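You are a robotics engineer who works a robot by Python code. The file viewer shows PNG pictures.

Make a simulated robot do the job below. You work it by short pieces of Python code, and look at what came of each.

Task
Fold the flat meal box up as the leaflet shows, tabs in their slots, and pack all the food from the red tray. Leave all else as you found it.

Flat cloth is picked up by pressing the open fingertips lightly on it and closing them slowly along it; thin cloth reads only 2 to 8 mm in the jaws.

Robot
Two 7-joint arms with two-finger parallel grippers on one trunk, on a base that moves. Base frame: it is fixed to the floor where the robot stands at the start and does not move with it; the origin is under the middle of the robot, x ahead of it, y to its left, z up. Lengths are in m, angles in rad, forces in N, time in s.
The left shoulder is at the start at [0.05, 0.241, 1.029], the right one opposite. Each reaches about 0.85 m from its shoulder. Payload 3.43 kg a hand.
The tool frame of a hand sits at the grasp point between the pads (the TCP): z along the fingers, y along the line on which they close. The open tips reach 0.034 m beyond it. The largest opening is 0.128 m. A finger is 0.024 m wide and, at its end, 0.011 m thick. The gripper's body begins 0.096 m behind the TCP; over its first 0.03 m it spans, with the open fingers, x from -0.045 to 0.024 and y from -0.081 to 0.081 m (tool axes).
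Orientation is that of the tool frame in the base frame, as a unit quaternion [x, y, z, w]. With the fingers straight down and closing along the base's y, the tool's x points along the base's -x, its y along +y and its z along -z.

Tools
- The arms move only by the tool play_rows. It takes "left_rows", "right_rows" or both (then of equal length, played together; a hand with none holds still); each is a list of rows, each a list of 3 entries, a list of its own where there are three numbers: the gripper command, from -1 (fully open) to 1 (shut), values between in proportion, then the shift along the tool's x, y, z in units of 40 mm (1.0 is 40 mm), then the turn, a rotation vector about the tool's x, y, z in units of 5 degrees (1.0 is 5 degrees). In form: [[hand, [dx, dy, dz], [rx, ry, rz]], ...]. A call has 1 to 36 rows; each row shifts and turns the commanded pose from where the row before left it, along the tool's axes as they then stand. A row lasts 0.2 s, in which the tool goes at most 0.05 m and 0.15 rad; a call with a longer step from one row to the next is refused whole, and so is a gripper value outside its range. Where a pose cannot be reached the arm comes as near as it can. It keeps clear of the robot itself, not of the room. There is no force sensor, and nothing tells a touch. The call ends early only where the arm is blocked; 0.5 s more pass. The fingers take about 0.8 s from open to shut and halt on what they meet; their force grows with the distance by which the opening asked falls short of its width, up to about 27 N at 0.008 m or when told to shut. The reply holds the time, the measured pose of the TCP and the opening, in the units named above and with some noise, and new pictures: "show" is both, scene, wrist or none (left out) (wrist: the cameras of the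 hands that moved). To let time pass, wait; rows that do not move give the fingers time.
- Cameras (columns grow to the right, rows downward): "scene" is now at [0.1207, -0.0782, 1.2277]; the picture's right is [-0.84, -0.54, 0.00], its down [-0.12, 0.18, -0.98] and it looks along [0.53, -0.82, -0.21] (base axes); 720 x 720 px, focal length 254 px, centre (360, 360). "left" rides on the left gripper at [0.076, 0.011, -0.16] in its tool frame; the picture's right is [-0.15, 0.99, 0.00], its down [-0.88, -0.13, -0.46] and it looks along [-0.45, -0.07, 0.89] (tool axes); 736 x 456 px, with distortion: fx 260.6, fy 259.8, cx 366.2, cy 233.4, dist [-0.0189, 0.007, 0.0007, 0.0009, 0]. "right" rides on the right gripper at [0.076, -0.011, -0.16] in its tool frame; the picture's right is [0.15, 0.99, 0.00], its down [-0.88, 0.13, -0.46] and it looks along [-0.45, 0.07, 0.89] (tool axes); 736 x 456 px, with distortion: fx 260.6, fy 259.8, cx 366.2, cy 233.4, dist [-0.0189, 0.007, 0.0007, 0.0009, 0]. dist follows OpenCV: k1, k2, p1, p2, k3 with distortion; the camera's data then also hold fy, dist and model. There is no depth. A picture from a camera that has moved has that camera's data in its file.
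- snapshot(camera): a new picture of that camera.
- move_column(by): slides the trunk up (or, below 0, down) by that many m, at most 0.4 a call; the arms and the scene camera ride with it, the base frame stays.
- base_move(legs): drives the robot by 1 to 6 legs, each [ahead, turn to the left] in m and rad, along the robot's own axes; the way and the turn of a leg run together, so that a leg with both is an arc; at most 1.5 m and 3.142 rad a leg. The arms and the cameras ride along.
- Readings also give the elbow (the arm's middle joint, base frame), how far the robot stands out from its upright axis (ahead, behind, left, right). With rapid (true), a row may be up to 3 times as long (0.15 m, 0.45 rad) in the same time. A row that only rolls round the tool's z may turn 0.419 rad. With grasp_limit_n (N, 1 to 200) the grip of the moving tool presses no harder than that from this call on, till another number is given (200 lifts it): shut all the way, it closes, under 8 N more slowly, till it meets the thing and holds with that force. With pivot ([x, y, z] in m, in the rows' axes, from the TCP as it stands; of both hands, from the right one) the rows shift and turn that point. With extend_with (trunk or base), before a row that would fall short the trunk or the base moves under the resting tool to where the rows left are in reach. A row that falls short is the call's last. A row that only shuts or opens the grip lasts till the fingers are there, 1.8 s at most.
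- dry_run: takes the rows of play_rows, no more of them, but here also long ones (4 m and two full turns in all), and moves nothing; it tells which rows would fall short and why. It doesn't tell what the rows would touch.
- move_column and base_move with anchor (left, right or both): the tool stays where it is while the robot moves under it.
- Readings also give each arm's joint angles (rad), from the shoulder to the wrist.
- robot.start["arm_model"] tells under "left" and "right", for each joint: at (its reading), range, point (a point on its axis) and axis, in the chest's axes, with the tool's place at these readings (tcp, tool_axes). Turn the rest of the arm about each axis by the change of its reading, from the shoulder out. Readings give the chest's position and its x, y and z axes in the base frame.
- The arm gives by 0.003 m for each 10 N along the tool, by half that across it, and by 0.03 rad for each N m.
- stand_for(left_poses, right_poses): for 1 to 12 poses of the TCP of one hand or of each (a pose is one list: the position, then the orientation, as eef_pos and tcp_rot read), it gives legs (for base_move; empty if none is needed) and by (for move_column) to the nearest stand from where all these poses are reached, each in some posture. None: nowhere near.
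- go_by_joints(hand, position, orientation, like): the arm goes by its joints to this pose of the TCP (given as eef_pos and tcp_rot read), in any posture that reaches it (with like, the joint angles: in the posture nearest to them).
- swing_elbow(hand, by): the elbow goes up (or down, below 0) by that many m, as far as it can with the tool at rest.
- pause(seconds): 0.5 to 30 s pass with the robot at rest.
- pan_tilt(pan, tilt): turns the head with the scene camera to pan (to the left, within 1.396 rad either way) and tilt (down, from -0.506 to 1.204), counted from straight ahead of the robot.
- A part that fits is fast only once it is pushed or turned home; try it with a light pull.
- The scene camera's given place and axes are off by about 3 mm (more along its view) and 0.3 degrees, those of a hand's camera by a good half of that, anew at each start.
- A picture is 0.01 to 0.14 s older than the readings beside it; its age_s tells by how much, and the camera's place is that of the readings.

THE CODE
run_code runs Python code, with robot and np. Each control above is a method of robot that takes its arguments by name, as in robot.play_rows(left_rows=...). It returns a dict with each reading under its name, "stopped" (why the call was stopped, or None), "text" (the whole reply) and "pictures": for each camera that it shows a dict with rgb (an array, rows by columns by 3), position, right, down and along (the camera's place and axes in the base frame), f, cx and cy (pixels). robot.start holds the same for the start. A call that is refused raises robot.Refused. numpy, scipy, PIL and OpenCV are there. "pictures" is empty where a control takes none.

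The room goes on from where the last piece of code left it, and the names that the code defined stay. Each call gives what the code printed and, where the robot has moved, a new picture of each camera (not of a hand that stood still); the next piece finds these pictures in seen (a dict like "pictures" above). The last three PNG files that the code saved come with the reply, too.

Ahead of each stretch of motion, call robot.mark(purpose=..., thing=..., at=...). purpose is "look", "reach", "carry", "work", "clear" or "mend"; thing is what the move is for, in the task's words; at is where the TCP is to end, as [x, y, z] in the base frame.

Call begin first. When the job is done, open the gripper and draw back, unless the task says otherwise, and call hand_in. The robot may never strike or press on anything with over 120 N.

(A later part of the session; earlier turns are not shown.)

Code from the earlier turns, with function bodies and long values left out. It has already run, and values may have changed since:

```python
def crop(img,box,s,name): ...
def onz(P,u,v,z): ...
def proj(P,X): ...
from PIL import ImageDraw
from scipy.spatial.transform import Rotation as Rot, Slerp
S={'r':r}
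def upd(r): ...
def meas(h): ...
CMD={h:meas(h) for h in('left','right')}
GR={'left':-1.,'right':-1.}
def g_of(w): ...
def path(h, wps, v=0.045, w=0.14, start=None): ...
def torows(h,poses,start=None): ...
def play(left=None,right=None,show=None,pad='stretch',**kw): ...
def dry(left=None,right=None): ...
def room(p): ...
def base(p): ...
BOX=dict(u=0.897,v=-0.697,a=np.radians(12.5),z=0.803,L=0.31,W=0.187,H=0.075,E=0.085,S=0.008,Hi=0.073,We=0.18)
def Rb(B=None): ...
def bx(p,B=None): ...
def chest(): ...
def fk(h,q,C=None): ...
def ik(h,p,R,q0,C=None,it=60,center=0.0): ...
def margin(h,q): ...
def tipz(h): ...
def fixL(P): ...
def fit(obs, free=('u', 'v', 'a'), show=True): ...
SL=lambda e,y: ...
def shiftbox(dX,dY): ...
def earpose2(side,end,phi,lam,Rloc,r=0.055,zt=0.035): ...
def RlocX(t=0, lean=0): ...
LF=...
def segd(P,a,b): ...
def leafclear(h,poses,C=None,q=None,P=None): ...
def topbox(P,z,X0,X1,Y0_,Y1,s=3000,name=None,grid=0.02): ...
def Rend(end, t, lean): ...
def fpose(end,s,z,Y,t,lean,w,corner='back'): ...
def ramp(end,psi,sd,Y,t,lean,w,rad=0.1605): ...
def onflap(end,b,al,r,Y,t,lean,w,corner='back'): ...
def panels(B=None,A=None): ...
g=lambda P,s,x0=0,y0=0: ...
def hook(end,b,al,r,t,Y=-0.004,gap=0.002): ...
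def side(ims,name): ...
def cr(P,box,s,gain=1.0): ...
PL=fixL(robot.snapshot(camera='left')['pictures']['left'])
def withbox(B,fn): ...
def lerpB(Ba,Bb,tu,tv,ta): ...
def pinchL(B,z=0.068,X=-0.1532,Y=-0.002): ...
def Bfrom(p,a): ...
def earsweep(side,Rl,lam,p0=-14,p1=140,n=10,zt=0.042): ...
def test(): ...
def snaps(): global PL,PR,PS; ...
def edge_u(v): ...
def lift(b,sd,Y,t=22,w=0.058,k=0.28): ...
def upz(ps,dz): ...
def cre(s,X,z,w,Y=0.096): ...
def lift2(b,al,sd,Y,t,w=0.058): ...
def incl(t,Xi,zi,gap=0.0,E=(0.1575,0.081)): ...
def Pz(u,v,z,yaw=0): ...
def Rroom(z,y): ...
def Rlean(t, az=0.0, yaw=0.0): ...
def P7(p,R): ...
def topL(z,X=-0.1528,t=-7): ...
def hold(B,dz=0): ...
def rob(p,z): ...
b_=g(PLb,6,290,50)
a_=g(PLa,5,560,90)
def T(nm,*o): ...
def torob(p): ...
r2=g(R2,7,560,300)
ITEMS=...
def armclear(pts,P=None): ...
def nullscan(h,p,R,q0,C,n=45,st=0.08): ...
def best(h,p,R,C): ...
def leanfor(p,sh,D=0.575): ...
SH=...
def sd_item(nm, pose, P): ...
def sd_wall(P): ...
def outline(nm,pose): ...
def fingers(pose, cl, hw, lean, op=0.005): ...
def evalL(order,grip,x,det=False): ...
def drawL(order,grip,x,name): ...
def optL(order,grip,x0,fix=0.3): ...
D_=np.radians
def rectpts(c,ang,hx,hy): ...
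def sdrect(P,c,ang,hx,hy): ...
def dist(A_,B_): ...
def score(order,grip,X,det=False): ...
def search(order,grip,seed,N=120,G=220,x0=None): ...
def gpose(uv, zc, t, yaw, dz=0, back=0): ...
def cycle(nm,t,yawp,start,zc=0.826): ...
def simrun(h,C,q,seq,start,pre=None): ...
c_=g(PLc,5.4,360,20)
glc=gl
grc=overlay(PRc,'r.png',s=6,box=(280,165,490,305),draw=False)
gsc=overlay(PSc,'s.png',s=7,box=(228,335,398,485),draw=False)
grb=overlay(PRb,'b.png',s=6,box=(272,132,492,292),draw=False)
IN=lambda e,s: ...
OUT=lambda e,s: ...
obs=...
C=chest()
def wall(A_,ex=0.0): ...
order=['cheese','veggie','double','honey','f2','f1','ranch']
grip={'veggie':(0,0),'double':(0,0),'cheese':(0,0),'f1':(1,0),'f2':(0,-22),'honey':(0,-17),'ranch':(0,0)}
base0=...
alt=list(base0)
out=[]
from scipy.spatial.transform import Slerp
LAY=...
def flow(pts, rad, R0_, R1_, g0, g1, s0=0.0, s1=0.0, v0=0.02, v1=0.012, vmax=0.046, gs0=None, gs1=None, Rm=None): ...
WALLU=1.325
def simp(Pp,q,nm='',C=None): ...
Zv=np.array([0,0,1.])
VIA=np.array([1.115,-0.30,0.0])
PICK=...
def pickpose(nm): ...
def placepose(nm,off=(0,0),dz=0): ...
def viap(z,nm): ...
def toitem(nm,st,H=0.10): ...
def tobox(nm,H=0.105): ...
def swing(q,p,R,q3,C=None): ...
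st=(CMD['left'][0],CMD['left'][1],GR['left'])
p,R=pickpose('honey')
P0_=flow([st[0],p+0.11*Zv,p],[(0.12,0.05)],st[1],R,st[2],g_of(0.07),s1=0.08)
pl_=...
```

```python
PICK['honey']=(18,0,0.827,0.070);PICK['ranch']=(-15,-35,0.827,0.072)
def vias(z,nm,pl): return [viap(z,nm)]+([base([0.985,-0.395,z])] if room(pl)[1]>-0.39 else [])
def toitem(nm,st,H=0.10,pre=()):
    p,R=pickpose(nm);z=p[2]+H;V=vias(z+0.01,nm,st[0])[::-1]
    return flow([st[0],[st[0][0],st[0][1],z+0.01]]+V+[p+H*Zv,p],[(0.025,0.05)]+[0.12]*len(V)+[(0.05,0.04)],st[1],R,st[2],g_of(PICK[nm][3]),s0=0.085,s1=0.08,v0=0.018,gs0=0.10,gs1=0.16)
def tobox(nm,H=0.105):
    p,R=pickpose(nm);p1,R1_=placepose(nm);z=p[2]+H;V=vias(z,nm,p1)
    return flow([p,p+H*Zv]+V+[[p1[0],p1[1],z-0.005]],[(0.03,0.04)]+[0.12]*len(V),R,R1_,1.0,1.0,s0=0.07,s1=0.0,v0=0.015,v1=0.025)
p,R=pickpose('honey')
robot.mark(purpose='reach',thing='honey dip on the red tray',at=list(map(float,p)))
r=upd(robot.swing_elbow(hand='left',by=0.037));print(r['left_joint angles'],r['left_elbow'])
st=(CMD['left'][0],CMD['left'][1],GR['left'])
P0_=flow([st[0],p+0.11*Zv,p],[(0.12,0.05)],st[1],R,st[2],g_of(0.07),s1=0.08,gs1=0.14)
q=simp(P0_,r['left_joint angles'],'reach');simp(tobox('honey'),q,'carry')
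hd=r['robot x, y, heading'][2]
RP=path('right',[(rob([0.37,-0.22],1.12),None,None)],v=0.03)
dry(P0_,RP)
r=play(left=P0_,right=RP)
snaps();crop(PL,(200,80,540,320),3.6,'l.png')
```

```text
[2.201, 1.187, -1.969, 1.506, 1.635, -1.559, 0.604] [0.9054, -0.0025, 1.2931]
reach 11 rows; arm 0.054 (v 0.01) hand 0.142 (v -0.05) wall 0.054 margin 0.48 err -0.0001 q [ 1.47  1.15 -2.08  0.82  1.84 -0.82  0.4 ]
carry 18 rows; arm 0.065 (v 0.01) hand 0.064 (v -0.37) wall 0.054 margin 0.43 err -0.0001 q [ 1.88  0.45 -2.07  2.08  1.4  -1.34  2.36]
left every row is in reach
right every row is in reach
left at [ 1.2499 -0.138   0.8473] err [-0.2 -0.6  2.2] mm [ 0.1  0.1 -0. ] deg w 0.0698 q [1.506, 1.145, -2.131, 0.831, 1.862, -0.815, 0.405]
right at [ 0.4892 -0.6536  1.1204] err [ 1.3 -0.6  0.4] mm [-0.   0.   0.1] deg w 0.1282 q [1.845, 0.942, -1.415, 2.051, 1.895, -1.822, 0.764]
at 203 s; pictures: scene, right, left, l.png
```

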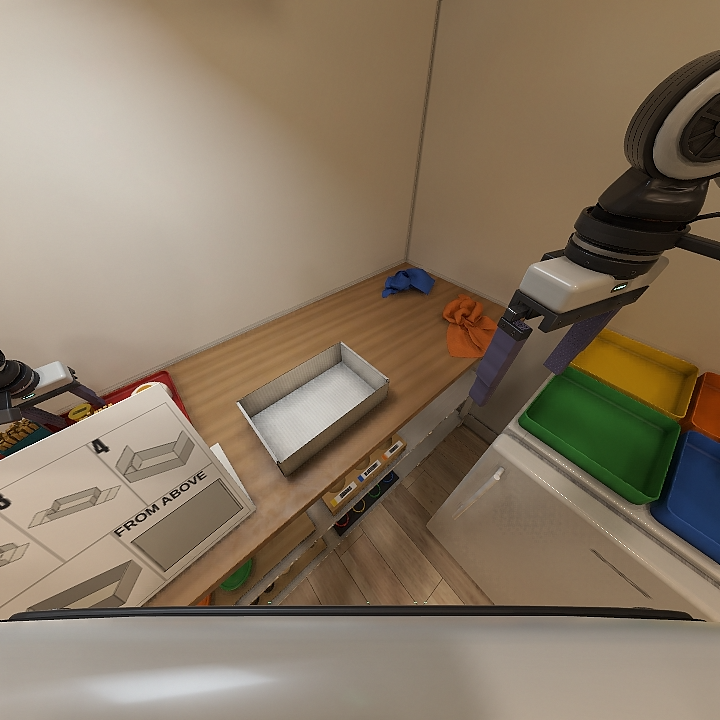

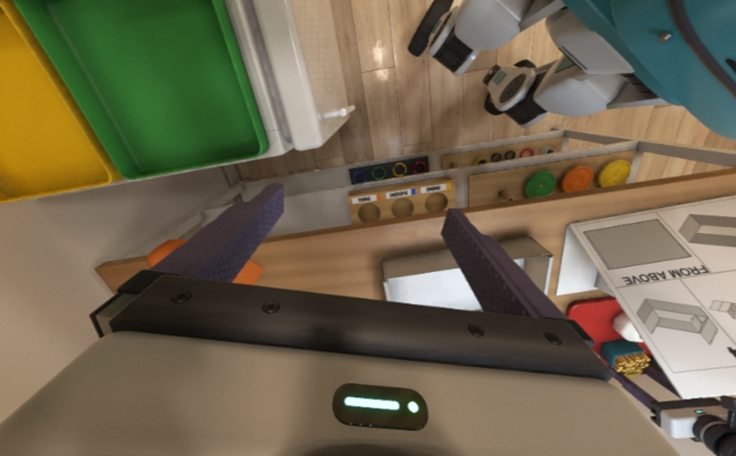

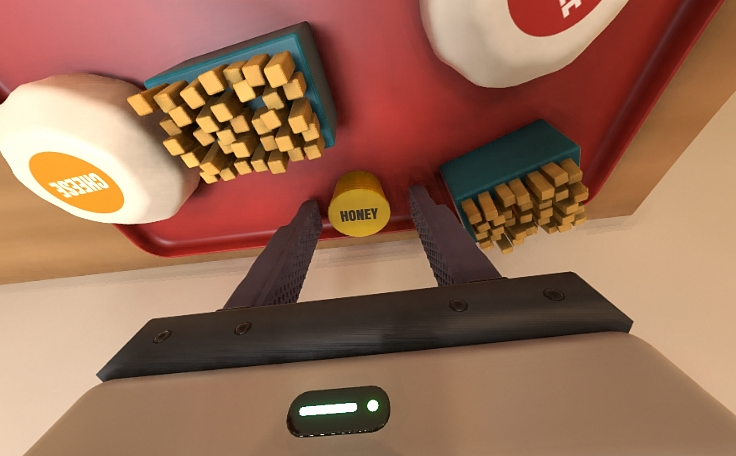

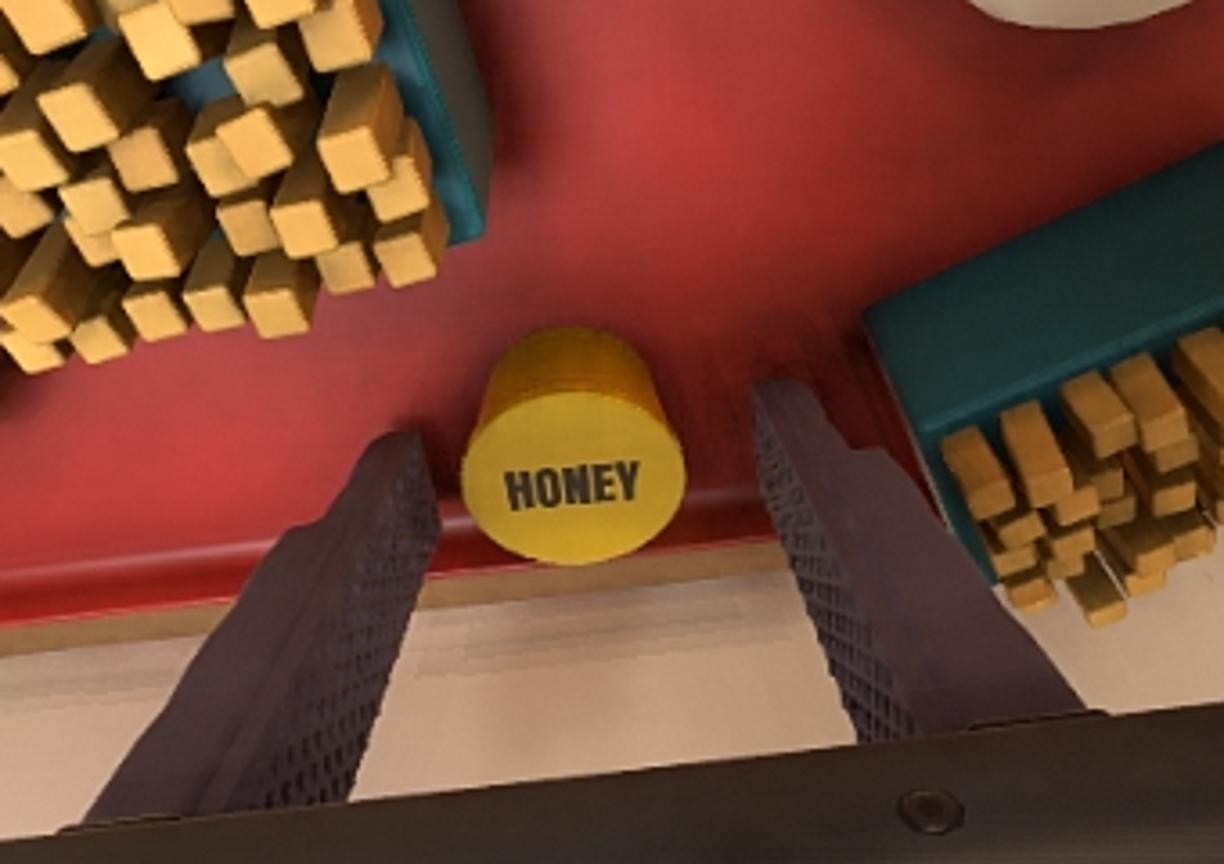

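```python
PLd=PL;d_=g(PLd,3.6,200,80)
T('f2 bottom',d_(865,315),c_(884,331));T('f2 top nr',d_(917,432),c_(950,365));hx=T('honey',d_(574,478),c_(715,510),b_(671,962))
print(room(onz(*d_(574,478),hx[2])),np.linalg.norm(onz(*d_(461,480),hx[2])-onz(*d_(687,474),hx[2])))
print(tipz('left'))
T('cheese',(PLd,75,186),c_(208,606),b_(225,900))
```

```text
f2 bottom [1.2524 0.0712 0.8017] [0.0015, 0.0015]
f2 top nr [1.2523 0.0705 0.8416] [0.001, 0.001]
honey [1.2584 0.0064 0.8384] [0.0035, 0.0008, 0.0029]
[1.2544 0.0049 0.8384] 0.04369721654948058
[0.8112, 0.8113]
cheese [ 1.1932 -0.1318  0.8623] [0.0024, 0.0018, 0.0016]
at 203 s; pictures: none, as the robot has not moved
```

```python
def drawtool(P_,name,box,s,extra=()):
    p,R=meas('left');w=S['r']['left_width']/2
    im=cr(P_,box,s);d=ImageDraw.Draw(im);f=lambda X:[tuple(x) for x in (proj(P_,X)-box[:2])*s]
    for k in(-1,1):
        d.line(f([p+R.apply([x,k*w,z]) for x,z in((0.012,-0.04),(0.012,0.034),(-0.012,0.034),(-0.012,-0.04))]),fill=(0,255,0))
    for E in extra: d.line(f(E),fill=(0,255,255))
    im.save(name)
def circ(uv,z,r_): return base_(np.array([[uv[0]+r_*np.cos(a),uv[1]+r_*np.sin(a),z] for a in np.linspace(0,2*np.pi,40)]))
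base_=lambda A_:np.array([base(a) for a in A_])
drawtool(PLd,'l.png',(270,130,470,290),6,[circ(ITEMS['honey'],0.834,0.0225),circ(ITEMS['honey'],0.803,0.0225)])
```

```text
at 203 s; pictures: l.png
```

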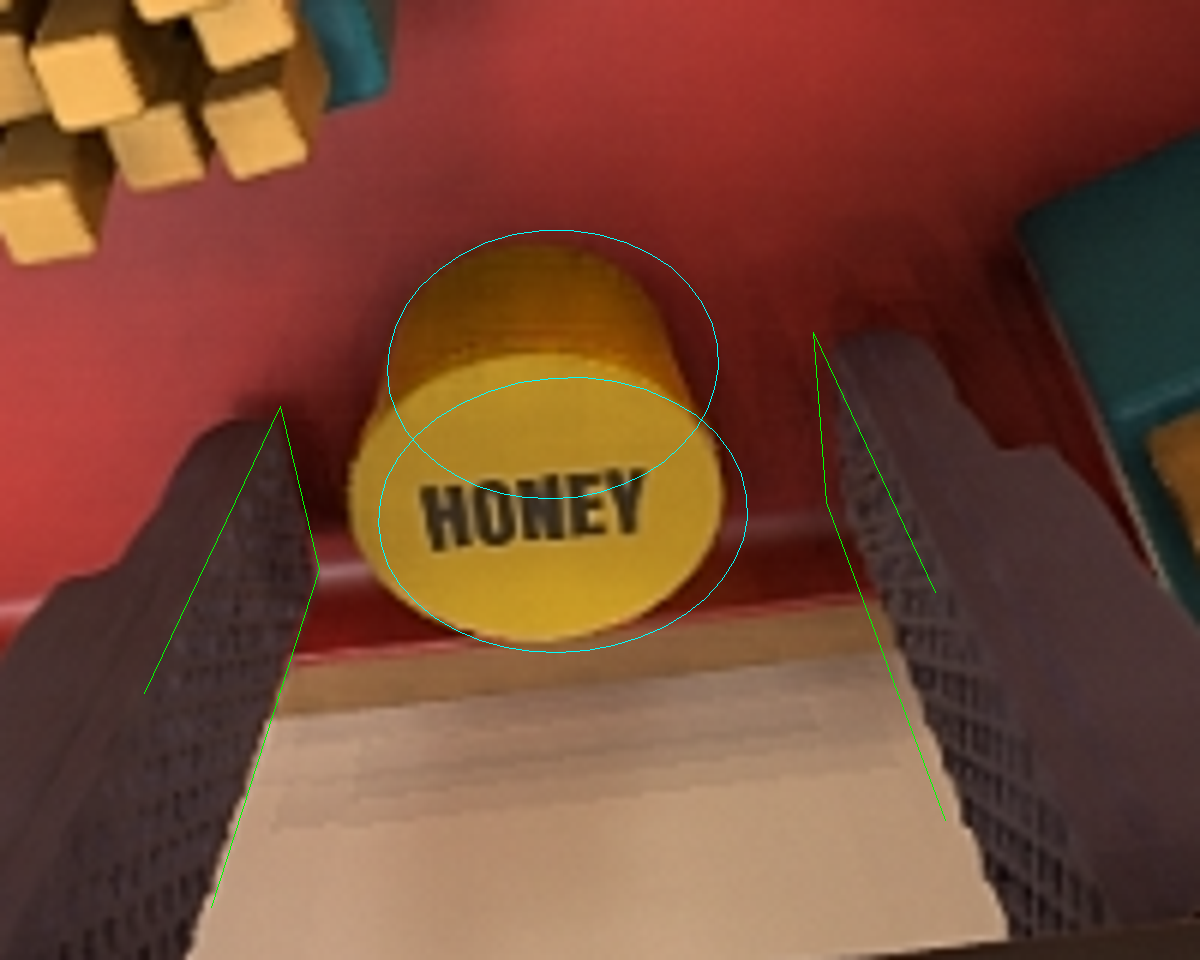

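```python
ITEMS['honey']=(1.2590,0.0035)
def grab(nm,expect,lim=10):
    p,R=pickpose(nm)
    rows=[(p,R,GR['left'])] if np.linalg.norm(p-CMD['left'][0])>0.0015 else []
    r=play(left=rows+[(p,R,1.0)],grasp_limit_n=lim);w=r['left_width']
    if not(expect[0]<w<expect[1]): print('UNEXPECTED WIDTH',w);return False
    return True
def carry(nm):
    Tb=tobox(nm);simp(Tb,S['r']['left_joint angles'],nm);t=robot.dry_run(left_rows=torows('left',Tb))['text']
    if 'every row is in reach' not in t: print(t);return False
    robot.mark(purpose='carry',thing=NAME[nm],at=list(map(float,placepose(nm)[0])))
    r=play(left=Tb);print('t',r['t']);return True
NAME={'honey':'honey dip','cheese':'cheese burger','veggie':'veggie burger','double':'double burger','f1':'first carton of fries','f2':'second carton of fries','ranch':'ranch dip'}
def boxlines():
    pn=panels();return [bx(np.vstack([pn[k],pn[k][:1]])) for k in('F','N','Li','Ri')]
if grab('honey',(0.034,0.048)) and carry('honey'):
    snaps();p,R=meas('left');c=room(p+R.apply([0,0,0.019]))
    drawtool(PL,'l.png',(130,0,600,330),2.8,[circ(c[:2],c[2]+0.007,0.0225)]+boxlines())
```

```text
left at [ 1.2457 -0.1395  0.8467] err [0.4 0.8 1.6] mm [-0.  -0.1 -0. ] deg w 0.0429 q [1.52, 1.157, -2.14, 0.873, 1.833, -0.808, 0.442]
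honey 18 rows; arm 0.067 (v 0.00) hand 0.064 (v -0.37) wall 0.059 margin 0.42 err -0.0001 q [ 1.92  0.43 -2.11  2.09  1.43 -1.3   2.37]
left at [ 0.7812 -0.4419  0.9468] err [-0.4 -0.9  1.7] mm [-0.1  0.1  0. ] deg w 0.0429 q [1.843, 0.466, -2.023, 2.082, 1.393, -1.384, 2.349]
t 210.7
at 211 s; pictures: scene, left, l.png
```

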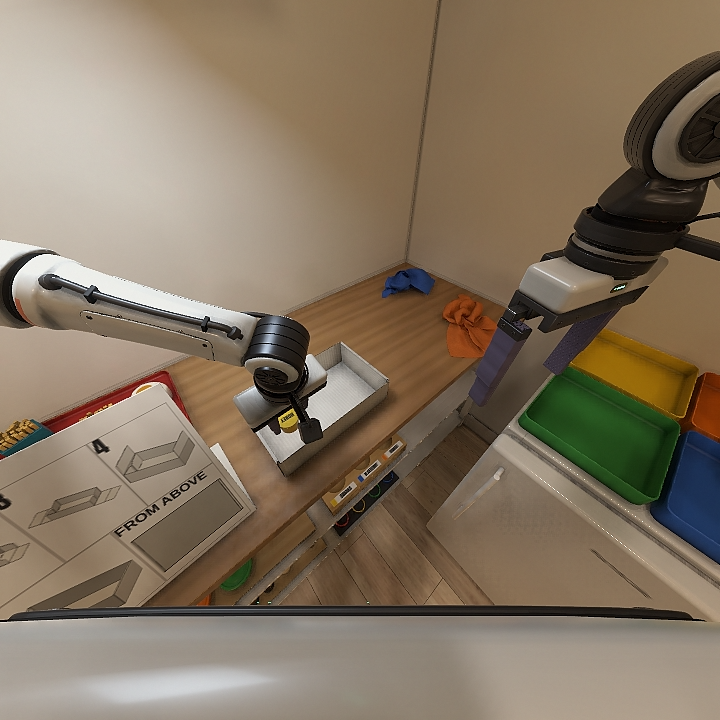

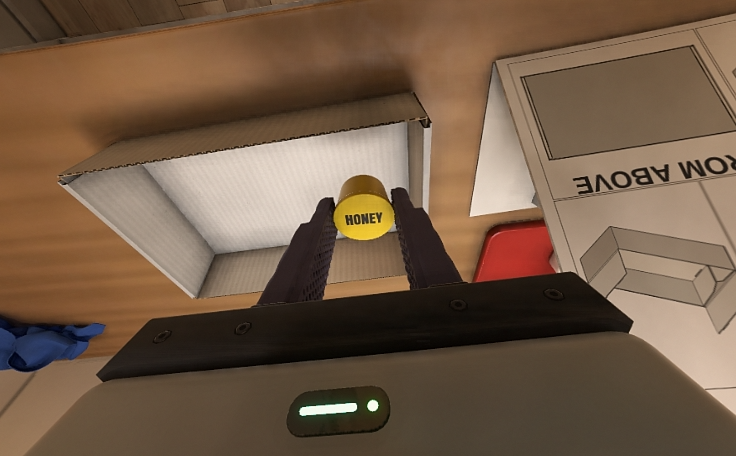

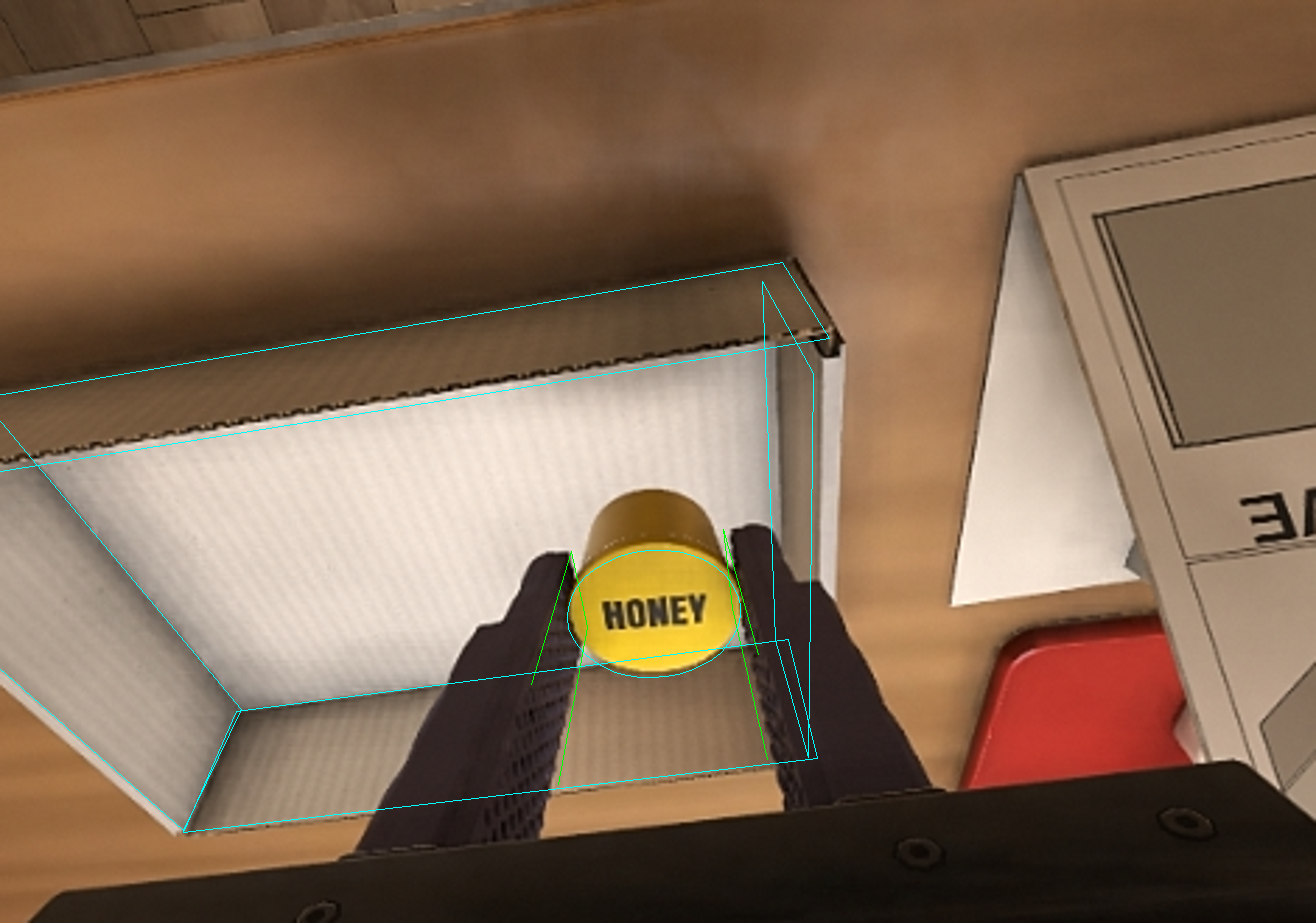

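```python
def put(nm,off=(0,0),dz=-0.001,op=0.010):
    p1,R1_=placepose(nm,off,dz);p,R=CMD['left']
    D=flow([p,[p1[0],p1[1],p[2]-0.012],p1],[0.012],R,R1_,1.0,1.0,s1=0.085,v0=0.02,v1=0.006,vmax=0.035)
    robot.mark(purpose='carry',thing=NAME[nm],at=list(map(float,p1)))
    r=play(left=D);e=(meas('left')[0]-p1)
    if r['stopped'] or e[2]>0.007 or np.linalg.norm(e[:2])>0.005: print('NOT SEATED',e);return False
    robot.mark(purpose='clear',thing=NAME[nm],at=list(map(float,p1+0.1*Zv)))
    r=play(left=[(p1,R1_,g_of(r['left_width']+op))],grasp_limit_n=200);return True
def reach(nm):
    Pp=toitem(nm,(CMD['left'][0],CMD['left'][1],GR['left']));simp(Pp,S['r']['left_joint angles'],nm);t=robot.dry_run(left_rows=torows('left',Pp))['text']
    if 'every row is in reach' not in t: print(t);return False
    robot.mark(purpose='reach',thing=NAME[nm],at=list(map(float,Pp[-1][0])))
    r=play(left=Pp,show='wrist');S['atitem']=fixL(r['pictures']['left']);e=meas('left')[0]-Pp[-1][0]
    if r['stopped'] or np.linalg.norm(e)>0.006: print('OFF AT ITEM',e);return False
    return True
ITEMS['cheese']=(1.197,-0.133)
ok=put('honey') and reach('cheese') and grab('cheese',(0.076,0.092)) and carry('cheese')
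snaps();p,R=meas('left');c=room(p+R.apply([0,0,0.019]))
def ring(nm,z=None): s=SH[nm];return circ(room(bx([LAY[nm][0],LAY[nm][1],0]))[:2],0.8015+(s[2] if z is None else z),s[1])
drawtool(PL,'l.png',(100,0,640,330),2.4,[circ(c[:2],c[2]+0.006,0.043),circ(c[:2],c[2]+0.030,0.0195),ring('honey')]+boxlines());crop(S['atitem'],(100,0,640,330),2,'a.png')
```

```text
left at [ 0.7824 -0.4412  0.8442] err [ 0.8 -0.2  2.1] mm [-0.  -0.1  0.1] deg w 0.0429 q [1.641, 0.401, -2.152, 1.976, 1.162, -1.265, 2.429]
left at [ 0.7814 -0.4416  0.8422] err [-0.2 -0.6  0.1] mm [-0.  -0.1  0.1] deg w 0.0531 q [1.639, 0.4, -2.154, 1.974, 1.159, -1.265, 2.431]
cheese 17 rows; arm 0.053 (v -0.13) hand 0.053 (v -0.35) wall 0.045 margin 0.43 err -0.0001 q [ 1.46  0.84 -2.01  0.65  1.95 -1.21 -1.08]
left at [ 1.174  -0.2707  0.8423] err [ 0.2 -1.2 -2.7] mm [-0.1  0.1 -0.1] deg w 0.1118 q [1.382, 0.84, -1.838, 0.63, 1.833, -1.23, -1.075]
left at [ 1.1738 -0.2708  0.844 ] err [-0.  -1.3 -1. ] mm [-0.1  0.1 -0.1] deg w 0.0834 q [1.382, 0.841, -1.834, 0.632, 1.831, -1.234, -1.075]
cheese 14 rows; arm 0.061 (v -0.13) hand 0.061 (v -0.36) wall 0.045 margin 0.60 err -0.0000 q [ 1.71  0.45 -1.89  1.63  1.69 -1.31  1.37]
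left at [ 0.8008 -0.5117  0.9437] err [ 1.1  2.1 -1.3] mm [0.  0.1 0. ] deg w 0.0834 q [1.794, 0.433, -1.995, 1.634, 1.768, -1.234, 1.344]
t 223.2
at 223 s; pictures: scene, left, l.png, a.png
```

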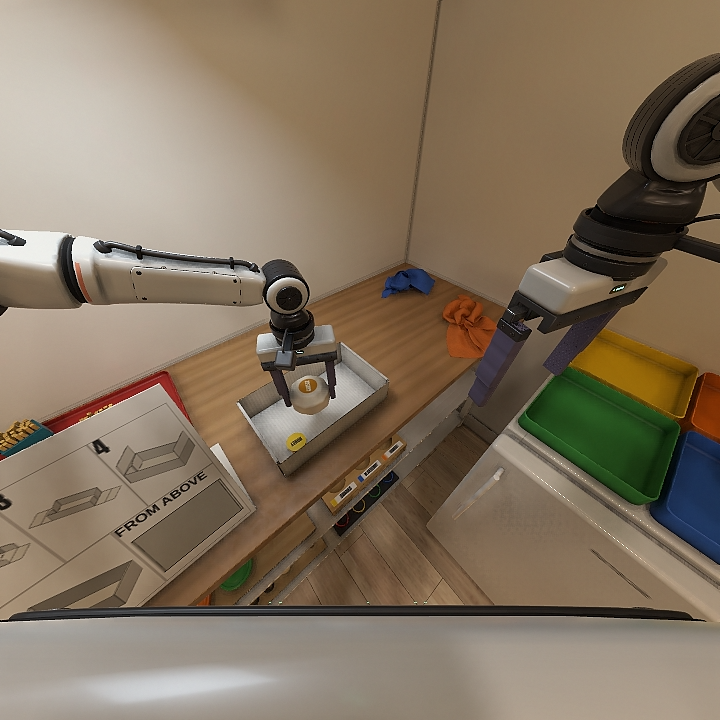

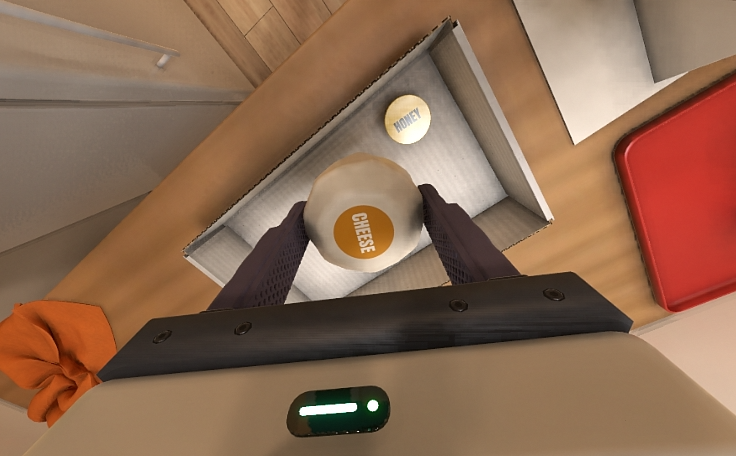

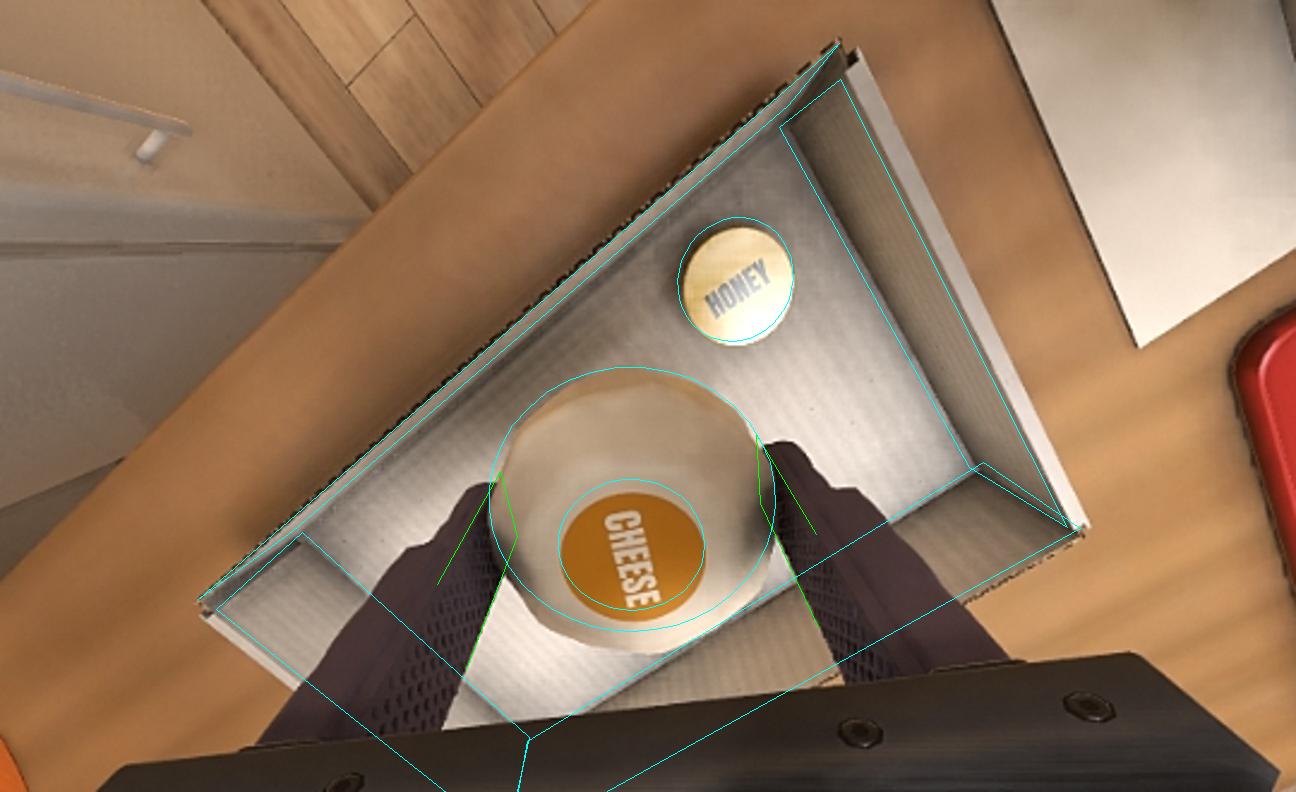

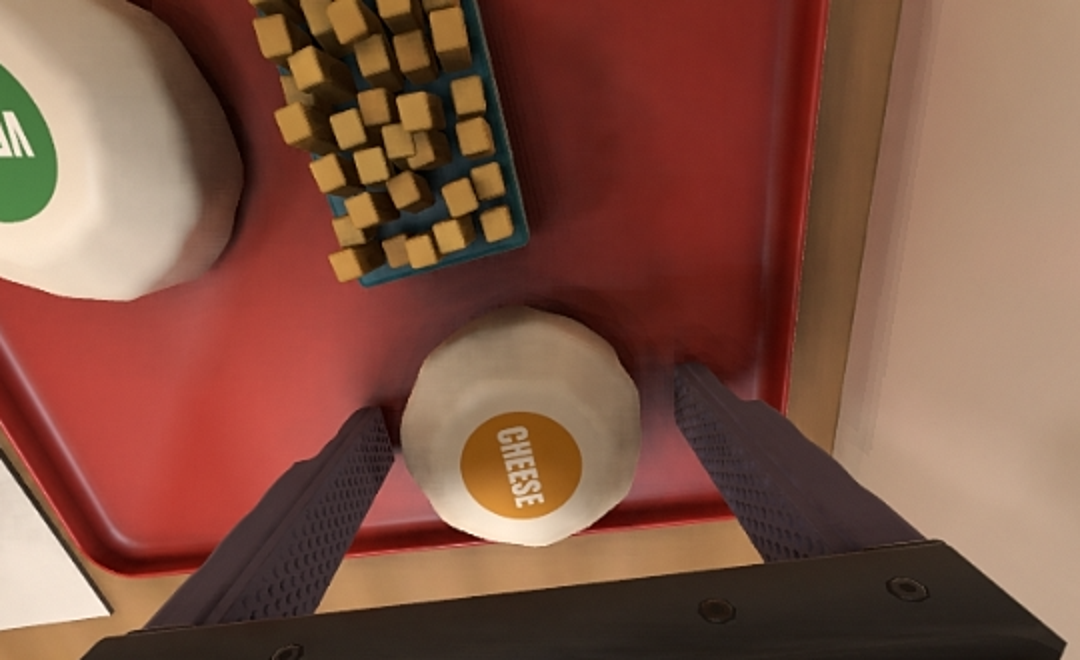

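```python
PLe=S['atitem'];e_=g(PLe,2,100,0)
T('f1 top nr',e_(362,287),b_(394,757),a_(590,757),c_(338,363));T('f1 top fr',e_(528,244),c_(420,503),a_(612,882));T('f1 top fl',d_(484,238),c_(662,335))
print([room(onz(*e_(*uv),0.844)) for uv in((362,287),(528,244))],room(onz(*d_(484,238),0.844)))
print('veggie sticker edge',room(onz(*e_(58,150),0.857)))
def toolo(nm,dx):  # item sits dx along the tool's x: shift of the hand in box axes
    R=placepose(nm)[1];d=Rb().inv().apply(R.apply([-dx,0,0]));return d[:2]
ITEMS['veggie']=(1.077,-0.023)
ok=put('cheese',toolo('cheese',-0.0035)) and reach('veggie') and grab('veggie',(0.076,0.092)) and carry('veggie')
snaps();p,R=meas('left');c=room(p+R.apply([0,0,0.019]))
drawtool(PL,'l.png',(100,0,640,330),2.4,[circ(c[:2],c[2]+0.006,0.043),circ(c[:2],c[2]+0.030,0.0195),ring('honey'),ring('cheese',0.03)]+boxlines());crop(S['atitem'],(100,0,640,330),2,'a.png')
```

```text
f1 top nr [ 1.1597 -0.074   0.8496] [0.0015, 0.0023, 0.0019, 0.0006]
f1 top fr [ 1.2067 -0.0701  0.8493] [0.0004, 0.0015, 0.0019]
f1 top fl [1.1963e+00 9.0000e-04 8.5380e-01] [0.0008, 0.0008]
[array([ 1.1562, -0.0747,  0.844 ]), array([ 1.2063, -0.0703,  0.844 ])] [ 1.2002e+00 -6.0000e-04  8.4400e-01]
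veggie sticker edge [ 1.0961 -0.0307  0.857 ]
left at [ 0.7967 -0.5114  0.843 ] err [-0.1  0.3  1. ] mm [-0.1  0.  -0.2] deg w 0.0834 q [1.623, 0.374, -2.086, 1.559, 1.632, -1.072, 1.379]
left at [ 0.7972 -0.5117  0.8434] err [0.4 0.  1.4] mm [-0.1  0.  -0.2] deg w 0.0932 q [1.623, 0.374, -2.084, 1.557, 1.634, -1.073, 1.377]
veggie 18 rows; arm 0.034 (v -0.02) hand 0.035 (v -0.02) wall 0.173 margin 0.37 err -0.0000 q [ 1.74  1.45 -2.2   1.54  1.61 -1.11  1.16]
left at [ 1.0672 -0.1453  0.846 ] err [-0.   1.1  1. ] mm [ 0.1 -0.1 -0.1] deg w 0.1122 q [1.719, 1.443, -2.189, 1.529, 1.613, -1.103, 1.15]
left at [ 1.0684 -0.1455  0.8442] err [ 1.2  0.9 -0.8] mm [ 0.  -0.1 -0.1] deg w 0.0827 q [1.717, 1.44, -2.189, 1.525, 1.614, -1.101, 1.15]
veggie 14 rows; arm 0.044 (v -0.02) hand 0.032 (v -0.02) wall 0.147 margin 0.39 err -0.0000 q [ 1.86  0.6  -2.11  1.62  1.81 -1.2   2.21]
left at [ 0.883  -0.4704  0.9455] err [-0.3  0.4  0.5] mm [ 0.1 -0.1 -0.1] deg w 0.0827 q [1.775, 0.648, -1.972, 1.623, 1.724, -1.286, 2.227]
t 236.3
at 236 s; pictures: scene, left, l.png, a.png
```

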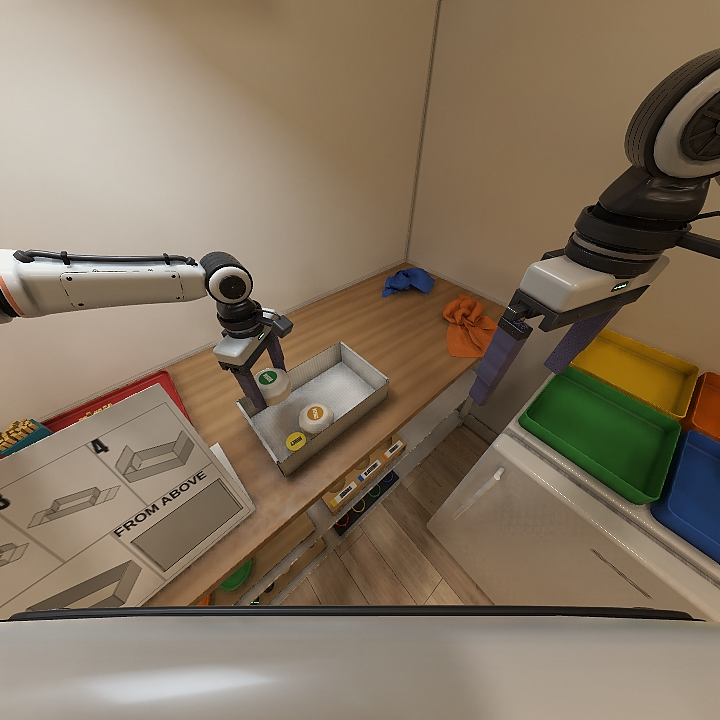

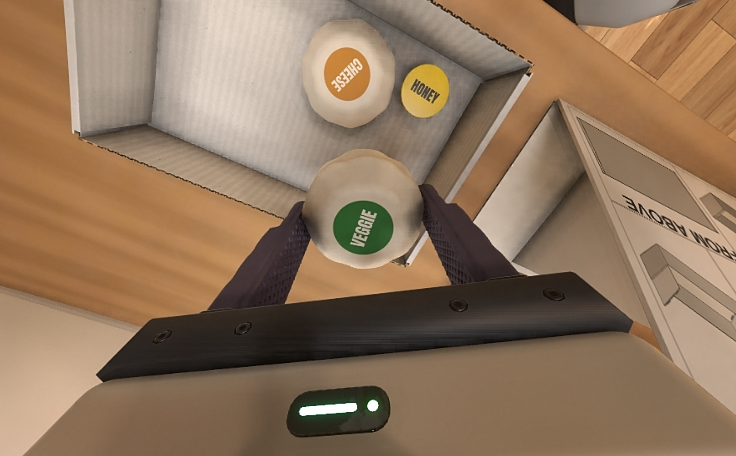

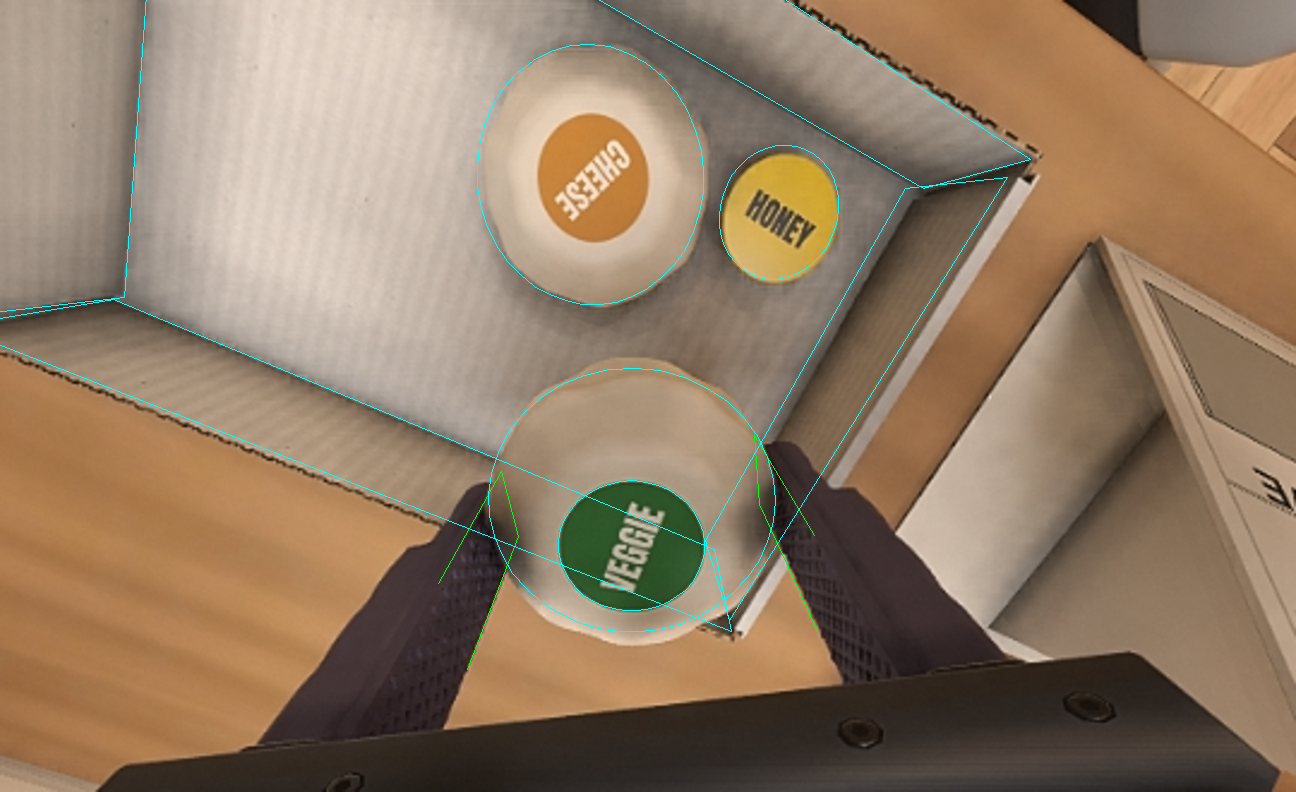

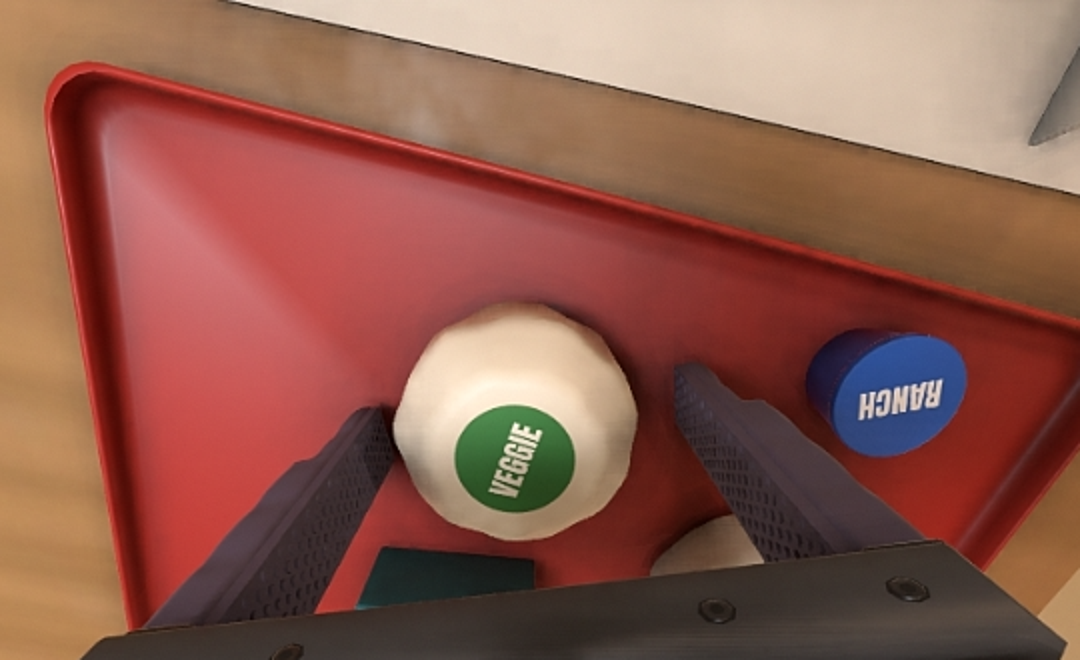

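```python
PLf=S['atitem'];f_=g(PLf,2,100,0)
print('ranch',room(onz(*f_(900,395),0.835)));T('ranch',f_(900,395),b_(1011,205),r2(772,297))
p1,R1_=placepose('veggie',dz=-0.001);qq=simp(path('left',[(p1,R1_,1.0)]),S['r']['left_joint angles'],'down')
ITEMS['double']=(1.1445,0.092)
ok=armclear(fk('left',qq)[2])>0.015 and put('veggie') and reach('double') and grab('double',(0.076,0.092)) and carry('double')
snaps();p,R=meas('left');c=room(p+R.apply([0,0,0.019]))
drawtool(PL,'l.png',(100,0,640,330),2.4,[circ(c[:2],c[2]+0.006,0.043),circ(c[:2],c[2]+0.030,0.0195),ring('honey'),ring('cheese',0.03),ring('veggie',0.03)]+boxlines());crop(S['atitem'],(100,0,640,330),2,'a.png')
```

```text
ranch [1.0381 0.1032 0.835 ]
ranch [1.0387 0.104  0.834 ] [0.0004, 0.0005, 0.0001]
down 3 rows; arm 0.021 (v -0.37) hand 0.057 (v -0.37) wall 0.311 margin 0.53 err -0.0000 q [ 1.57  0.59 -2.03  1.52  1.6  -1.11  2.23]
left at [ 0.8851 -0.4701  0.8433] err [1.8 0.7 1.3] mm [ 0.1 -0.1 -0.1] deg w 0.0827 q [1.595, 0.581, -2.054, 1.515, 1.623, -1.103, 2.222]
left at [ 0.8857 -0.4709  0.8435] err [ 2.4 -0.1  1.5] mm [ 0.1  0.  -0.1] deg w 0.0926 q [1.593, 0.581, -2.054, 1.513, 1.621, -1.101, 2.222]
double 19 rows; arm 0.040 (v -0.37) hand 0.057 (v -0.37) wall 0.122 margin 0.45 err -0.0001 q [ 1.59  1.43 -2.12  1.06  1.85 -1.12  0.12]
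left at [ 1.1476 -0.0399  0.8461] err [0.1 0.  1.1] mm [-0.2  0.1 -0.1] deg w 0.1116 q [1.525, 1.435, -2.046, 1.056, 1.843, -1.122, 0.117]
left at [ 1.1472 -0.0398  0.8462] err [-0.3  0.1  1.2] mm [-0.2  0.1 -0.1] deg w 0.0827 q [1.525, 1.436, -2.044, 1.061, 1.84, -1.122, 0.119]
double 17 rows; arm 0.056 (v 0.09) hand 0.074 (v -0.28) wall 0.122 margin 0.54 err -0.0000 q [ 1.66  0.29 -1.88  1.13  1.77 -1.36  1.06]
left at [ 0.8701 -0.582   0.9466] err [-0.8 -3.   1.6] mm [-0.3 -0.   0.2] deg w 0.0827 q [1.677, 0.284, -1.887, 1.129, 1.787, -1.356, 1.066]
t 250.0
at 250 s; pictures: scene, left, l.png, a.png
```

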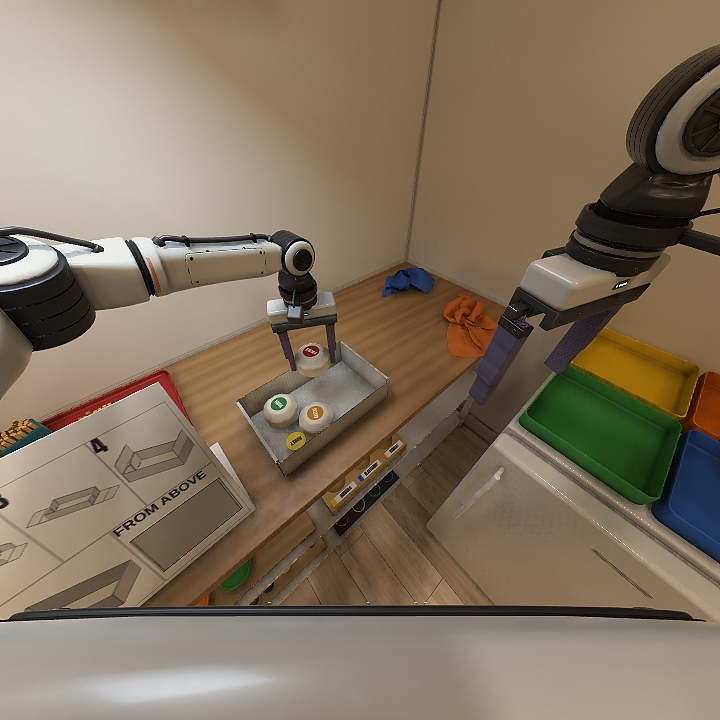

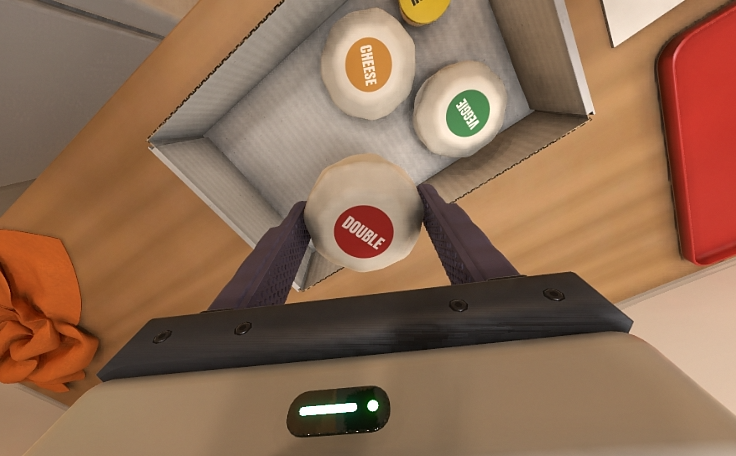

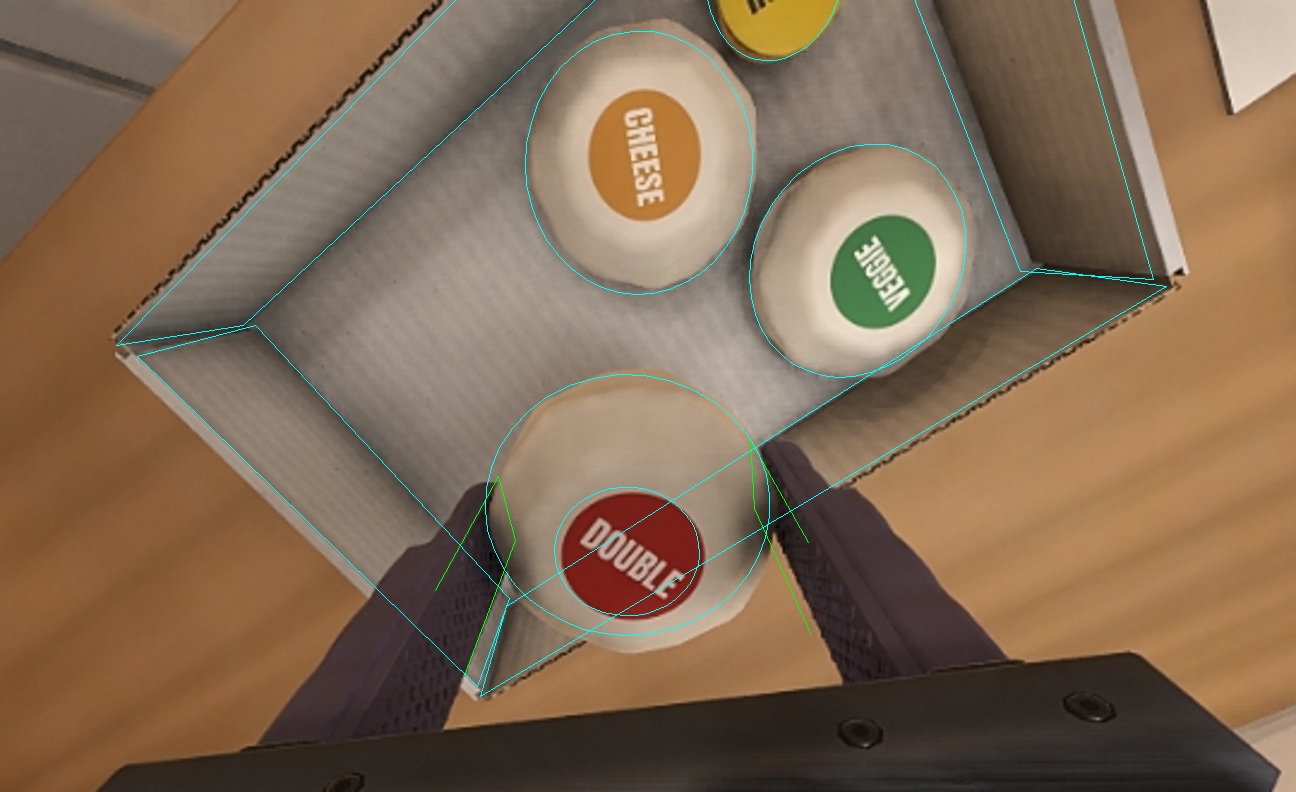

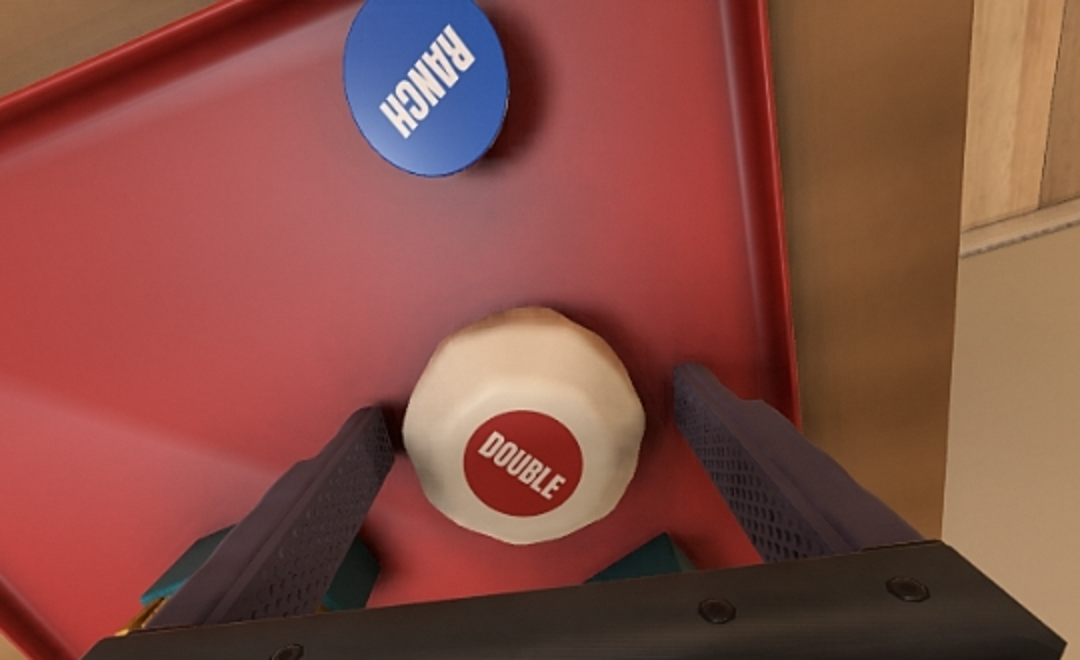

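```python
k=[room(onz(*x,0.846))[:2] for x in(d_(917,432),d_(995,583),(PLd,580,146))];print(k,(k[1]+k[2])/2,np.degrees(np.arctan2(*(k[2]-k[0])[::-1]))-90)
ITEMS['f2']=(1.2585,0.111)
ok=put('double',toolo('double',-0.0025)+[0,-0.0005]) and reach('f2')
crop(S['atitem'],(100,0,640,330),2.4,'a.png')
def rect(uv,z,yaw,hx,hy):
    a=np.radians(yaw);e=np.array([-np.sin(a),np.cos(a)]);n=np.array([np.cos(a),np.sin(a)]);return base_([[*(np.array(uv)+i*hx*e+j*hy*n),z] for i,j in((1,1),(1,-1),(-1,-1),(-1,1),(1,1))])
drawtool(S['atitem'],'l.png',(200,60,540,320),3.6,[rect(ITEMS['f2'],0.846,22,0.0365,0.0245),rect(ITEMS['f2'],0.804,22,0.0365,0.0245)])
```

```text
[array([1.2479, 0.0677]), array([1.2925, 0.0886]), array([1.2207, 0.134 ])] [1.2566 0.1113] 22.30620505490772
left at [ 0.8675 -0.5777  0.843 ] err [-0.9 -0.1  1. ] mm [0.  0.  0.2] deg w 0.0827 q [1.485, 0.237, -1.93, 1.026, 1.7, -1.204, 1.042]
left at [ 0.8677 -0.5777  0.8429] err [-0.7 -0.1  0.9] mm [0.  0.  0.2] deg w 0.0927 q [1.485, 0.237, -1.93, 1.026, 1.7, -1.204, 1.042]
f2 22 rows; arm 0.051 (v 0.11) hand 0.100 (v -0.27) wall 0.037 margin 0.48 err -0.0001 q [ 1.49  1.3  -2.09  0.88  1.66 -0.81  0.79]
left at [ 1.2566 -0.0392  0.852 ] err [ 0.5 -3.2 -1.6] mm [ 0.2  0.  -0.2] deg w 0.0947 q [1.497, 1.283, -2.115, 0.873, 1.672, -0.805, 0.792]
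at 257 s; pictures: scene, left, a.png, l.png
```

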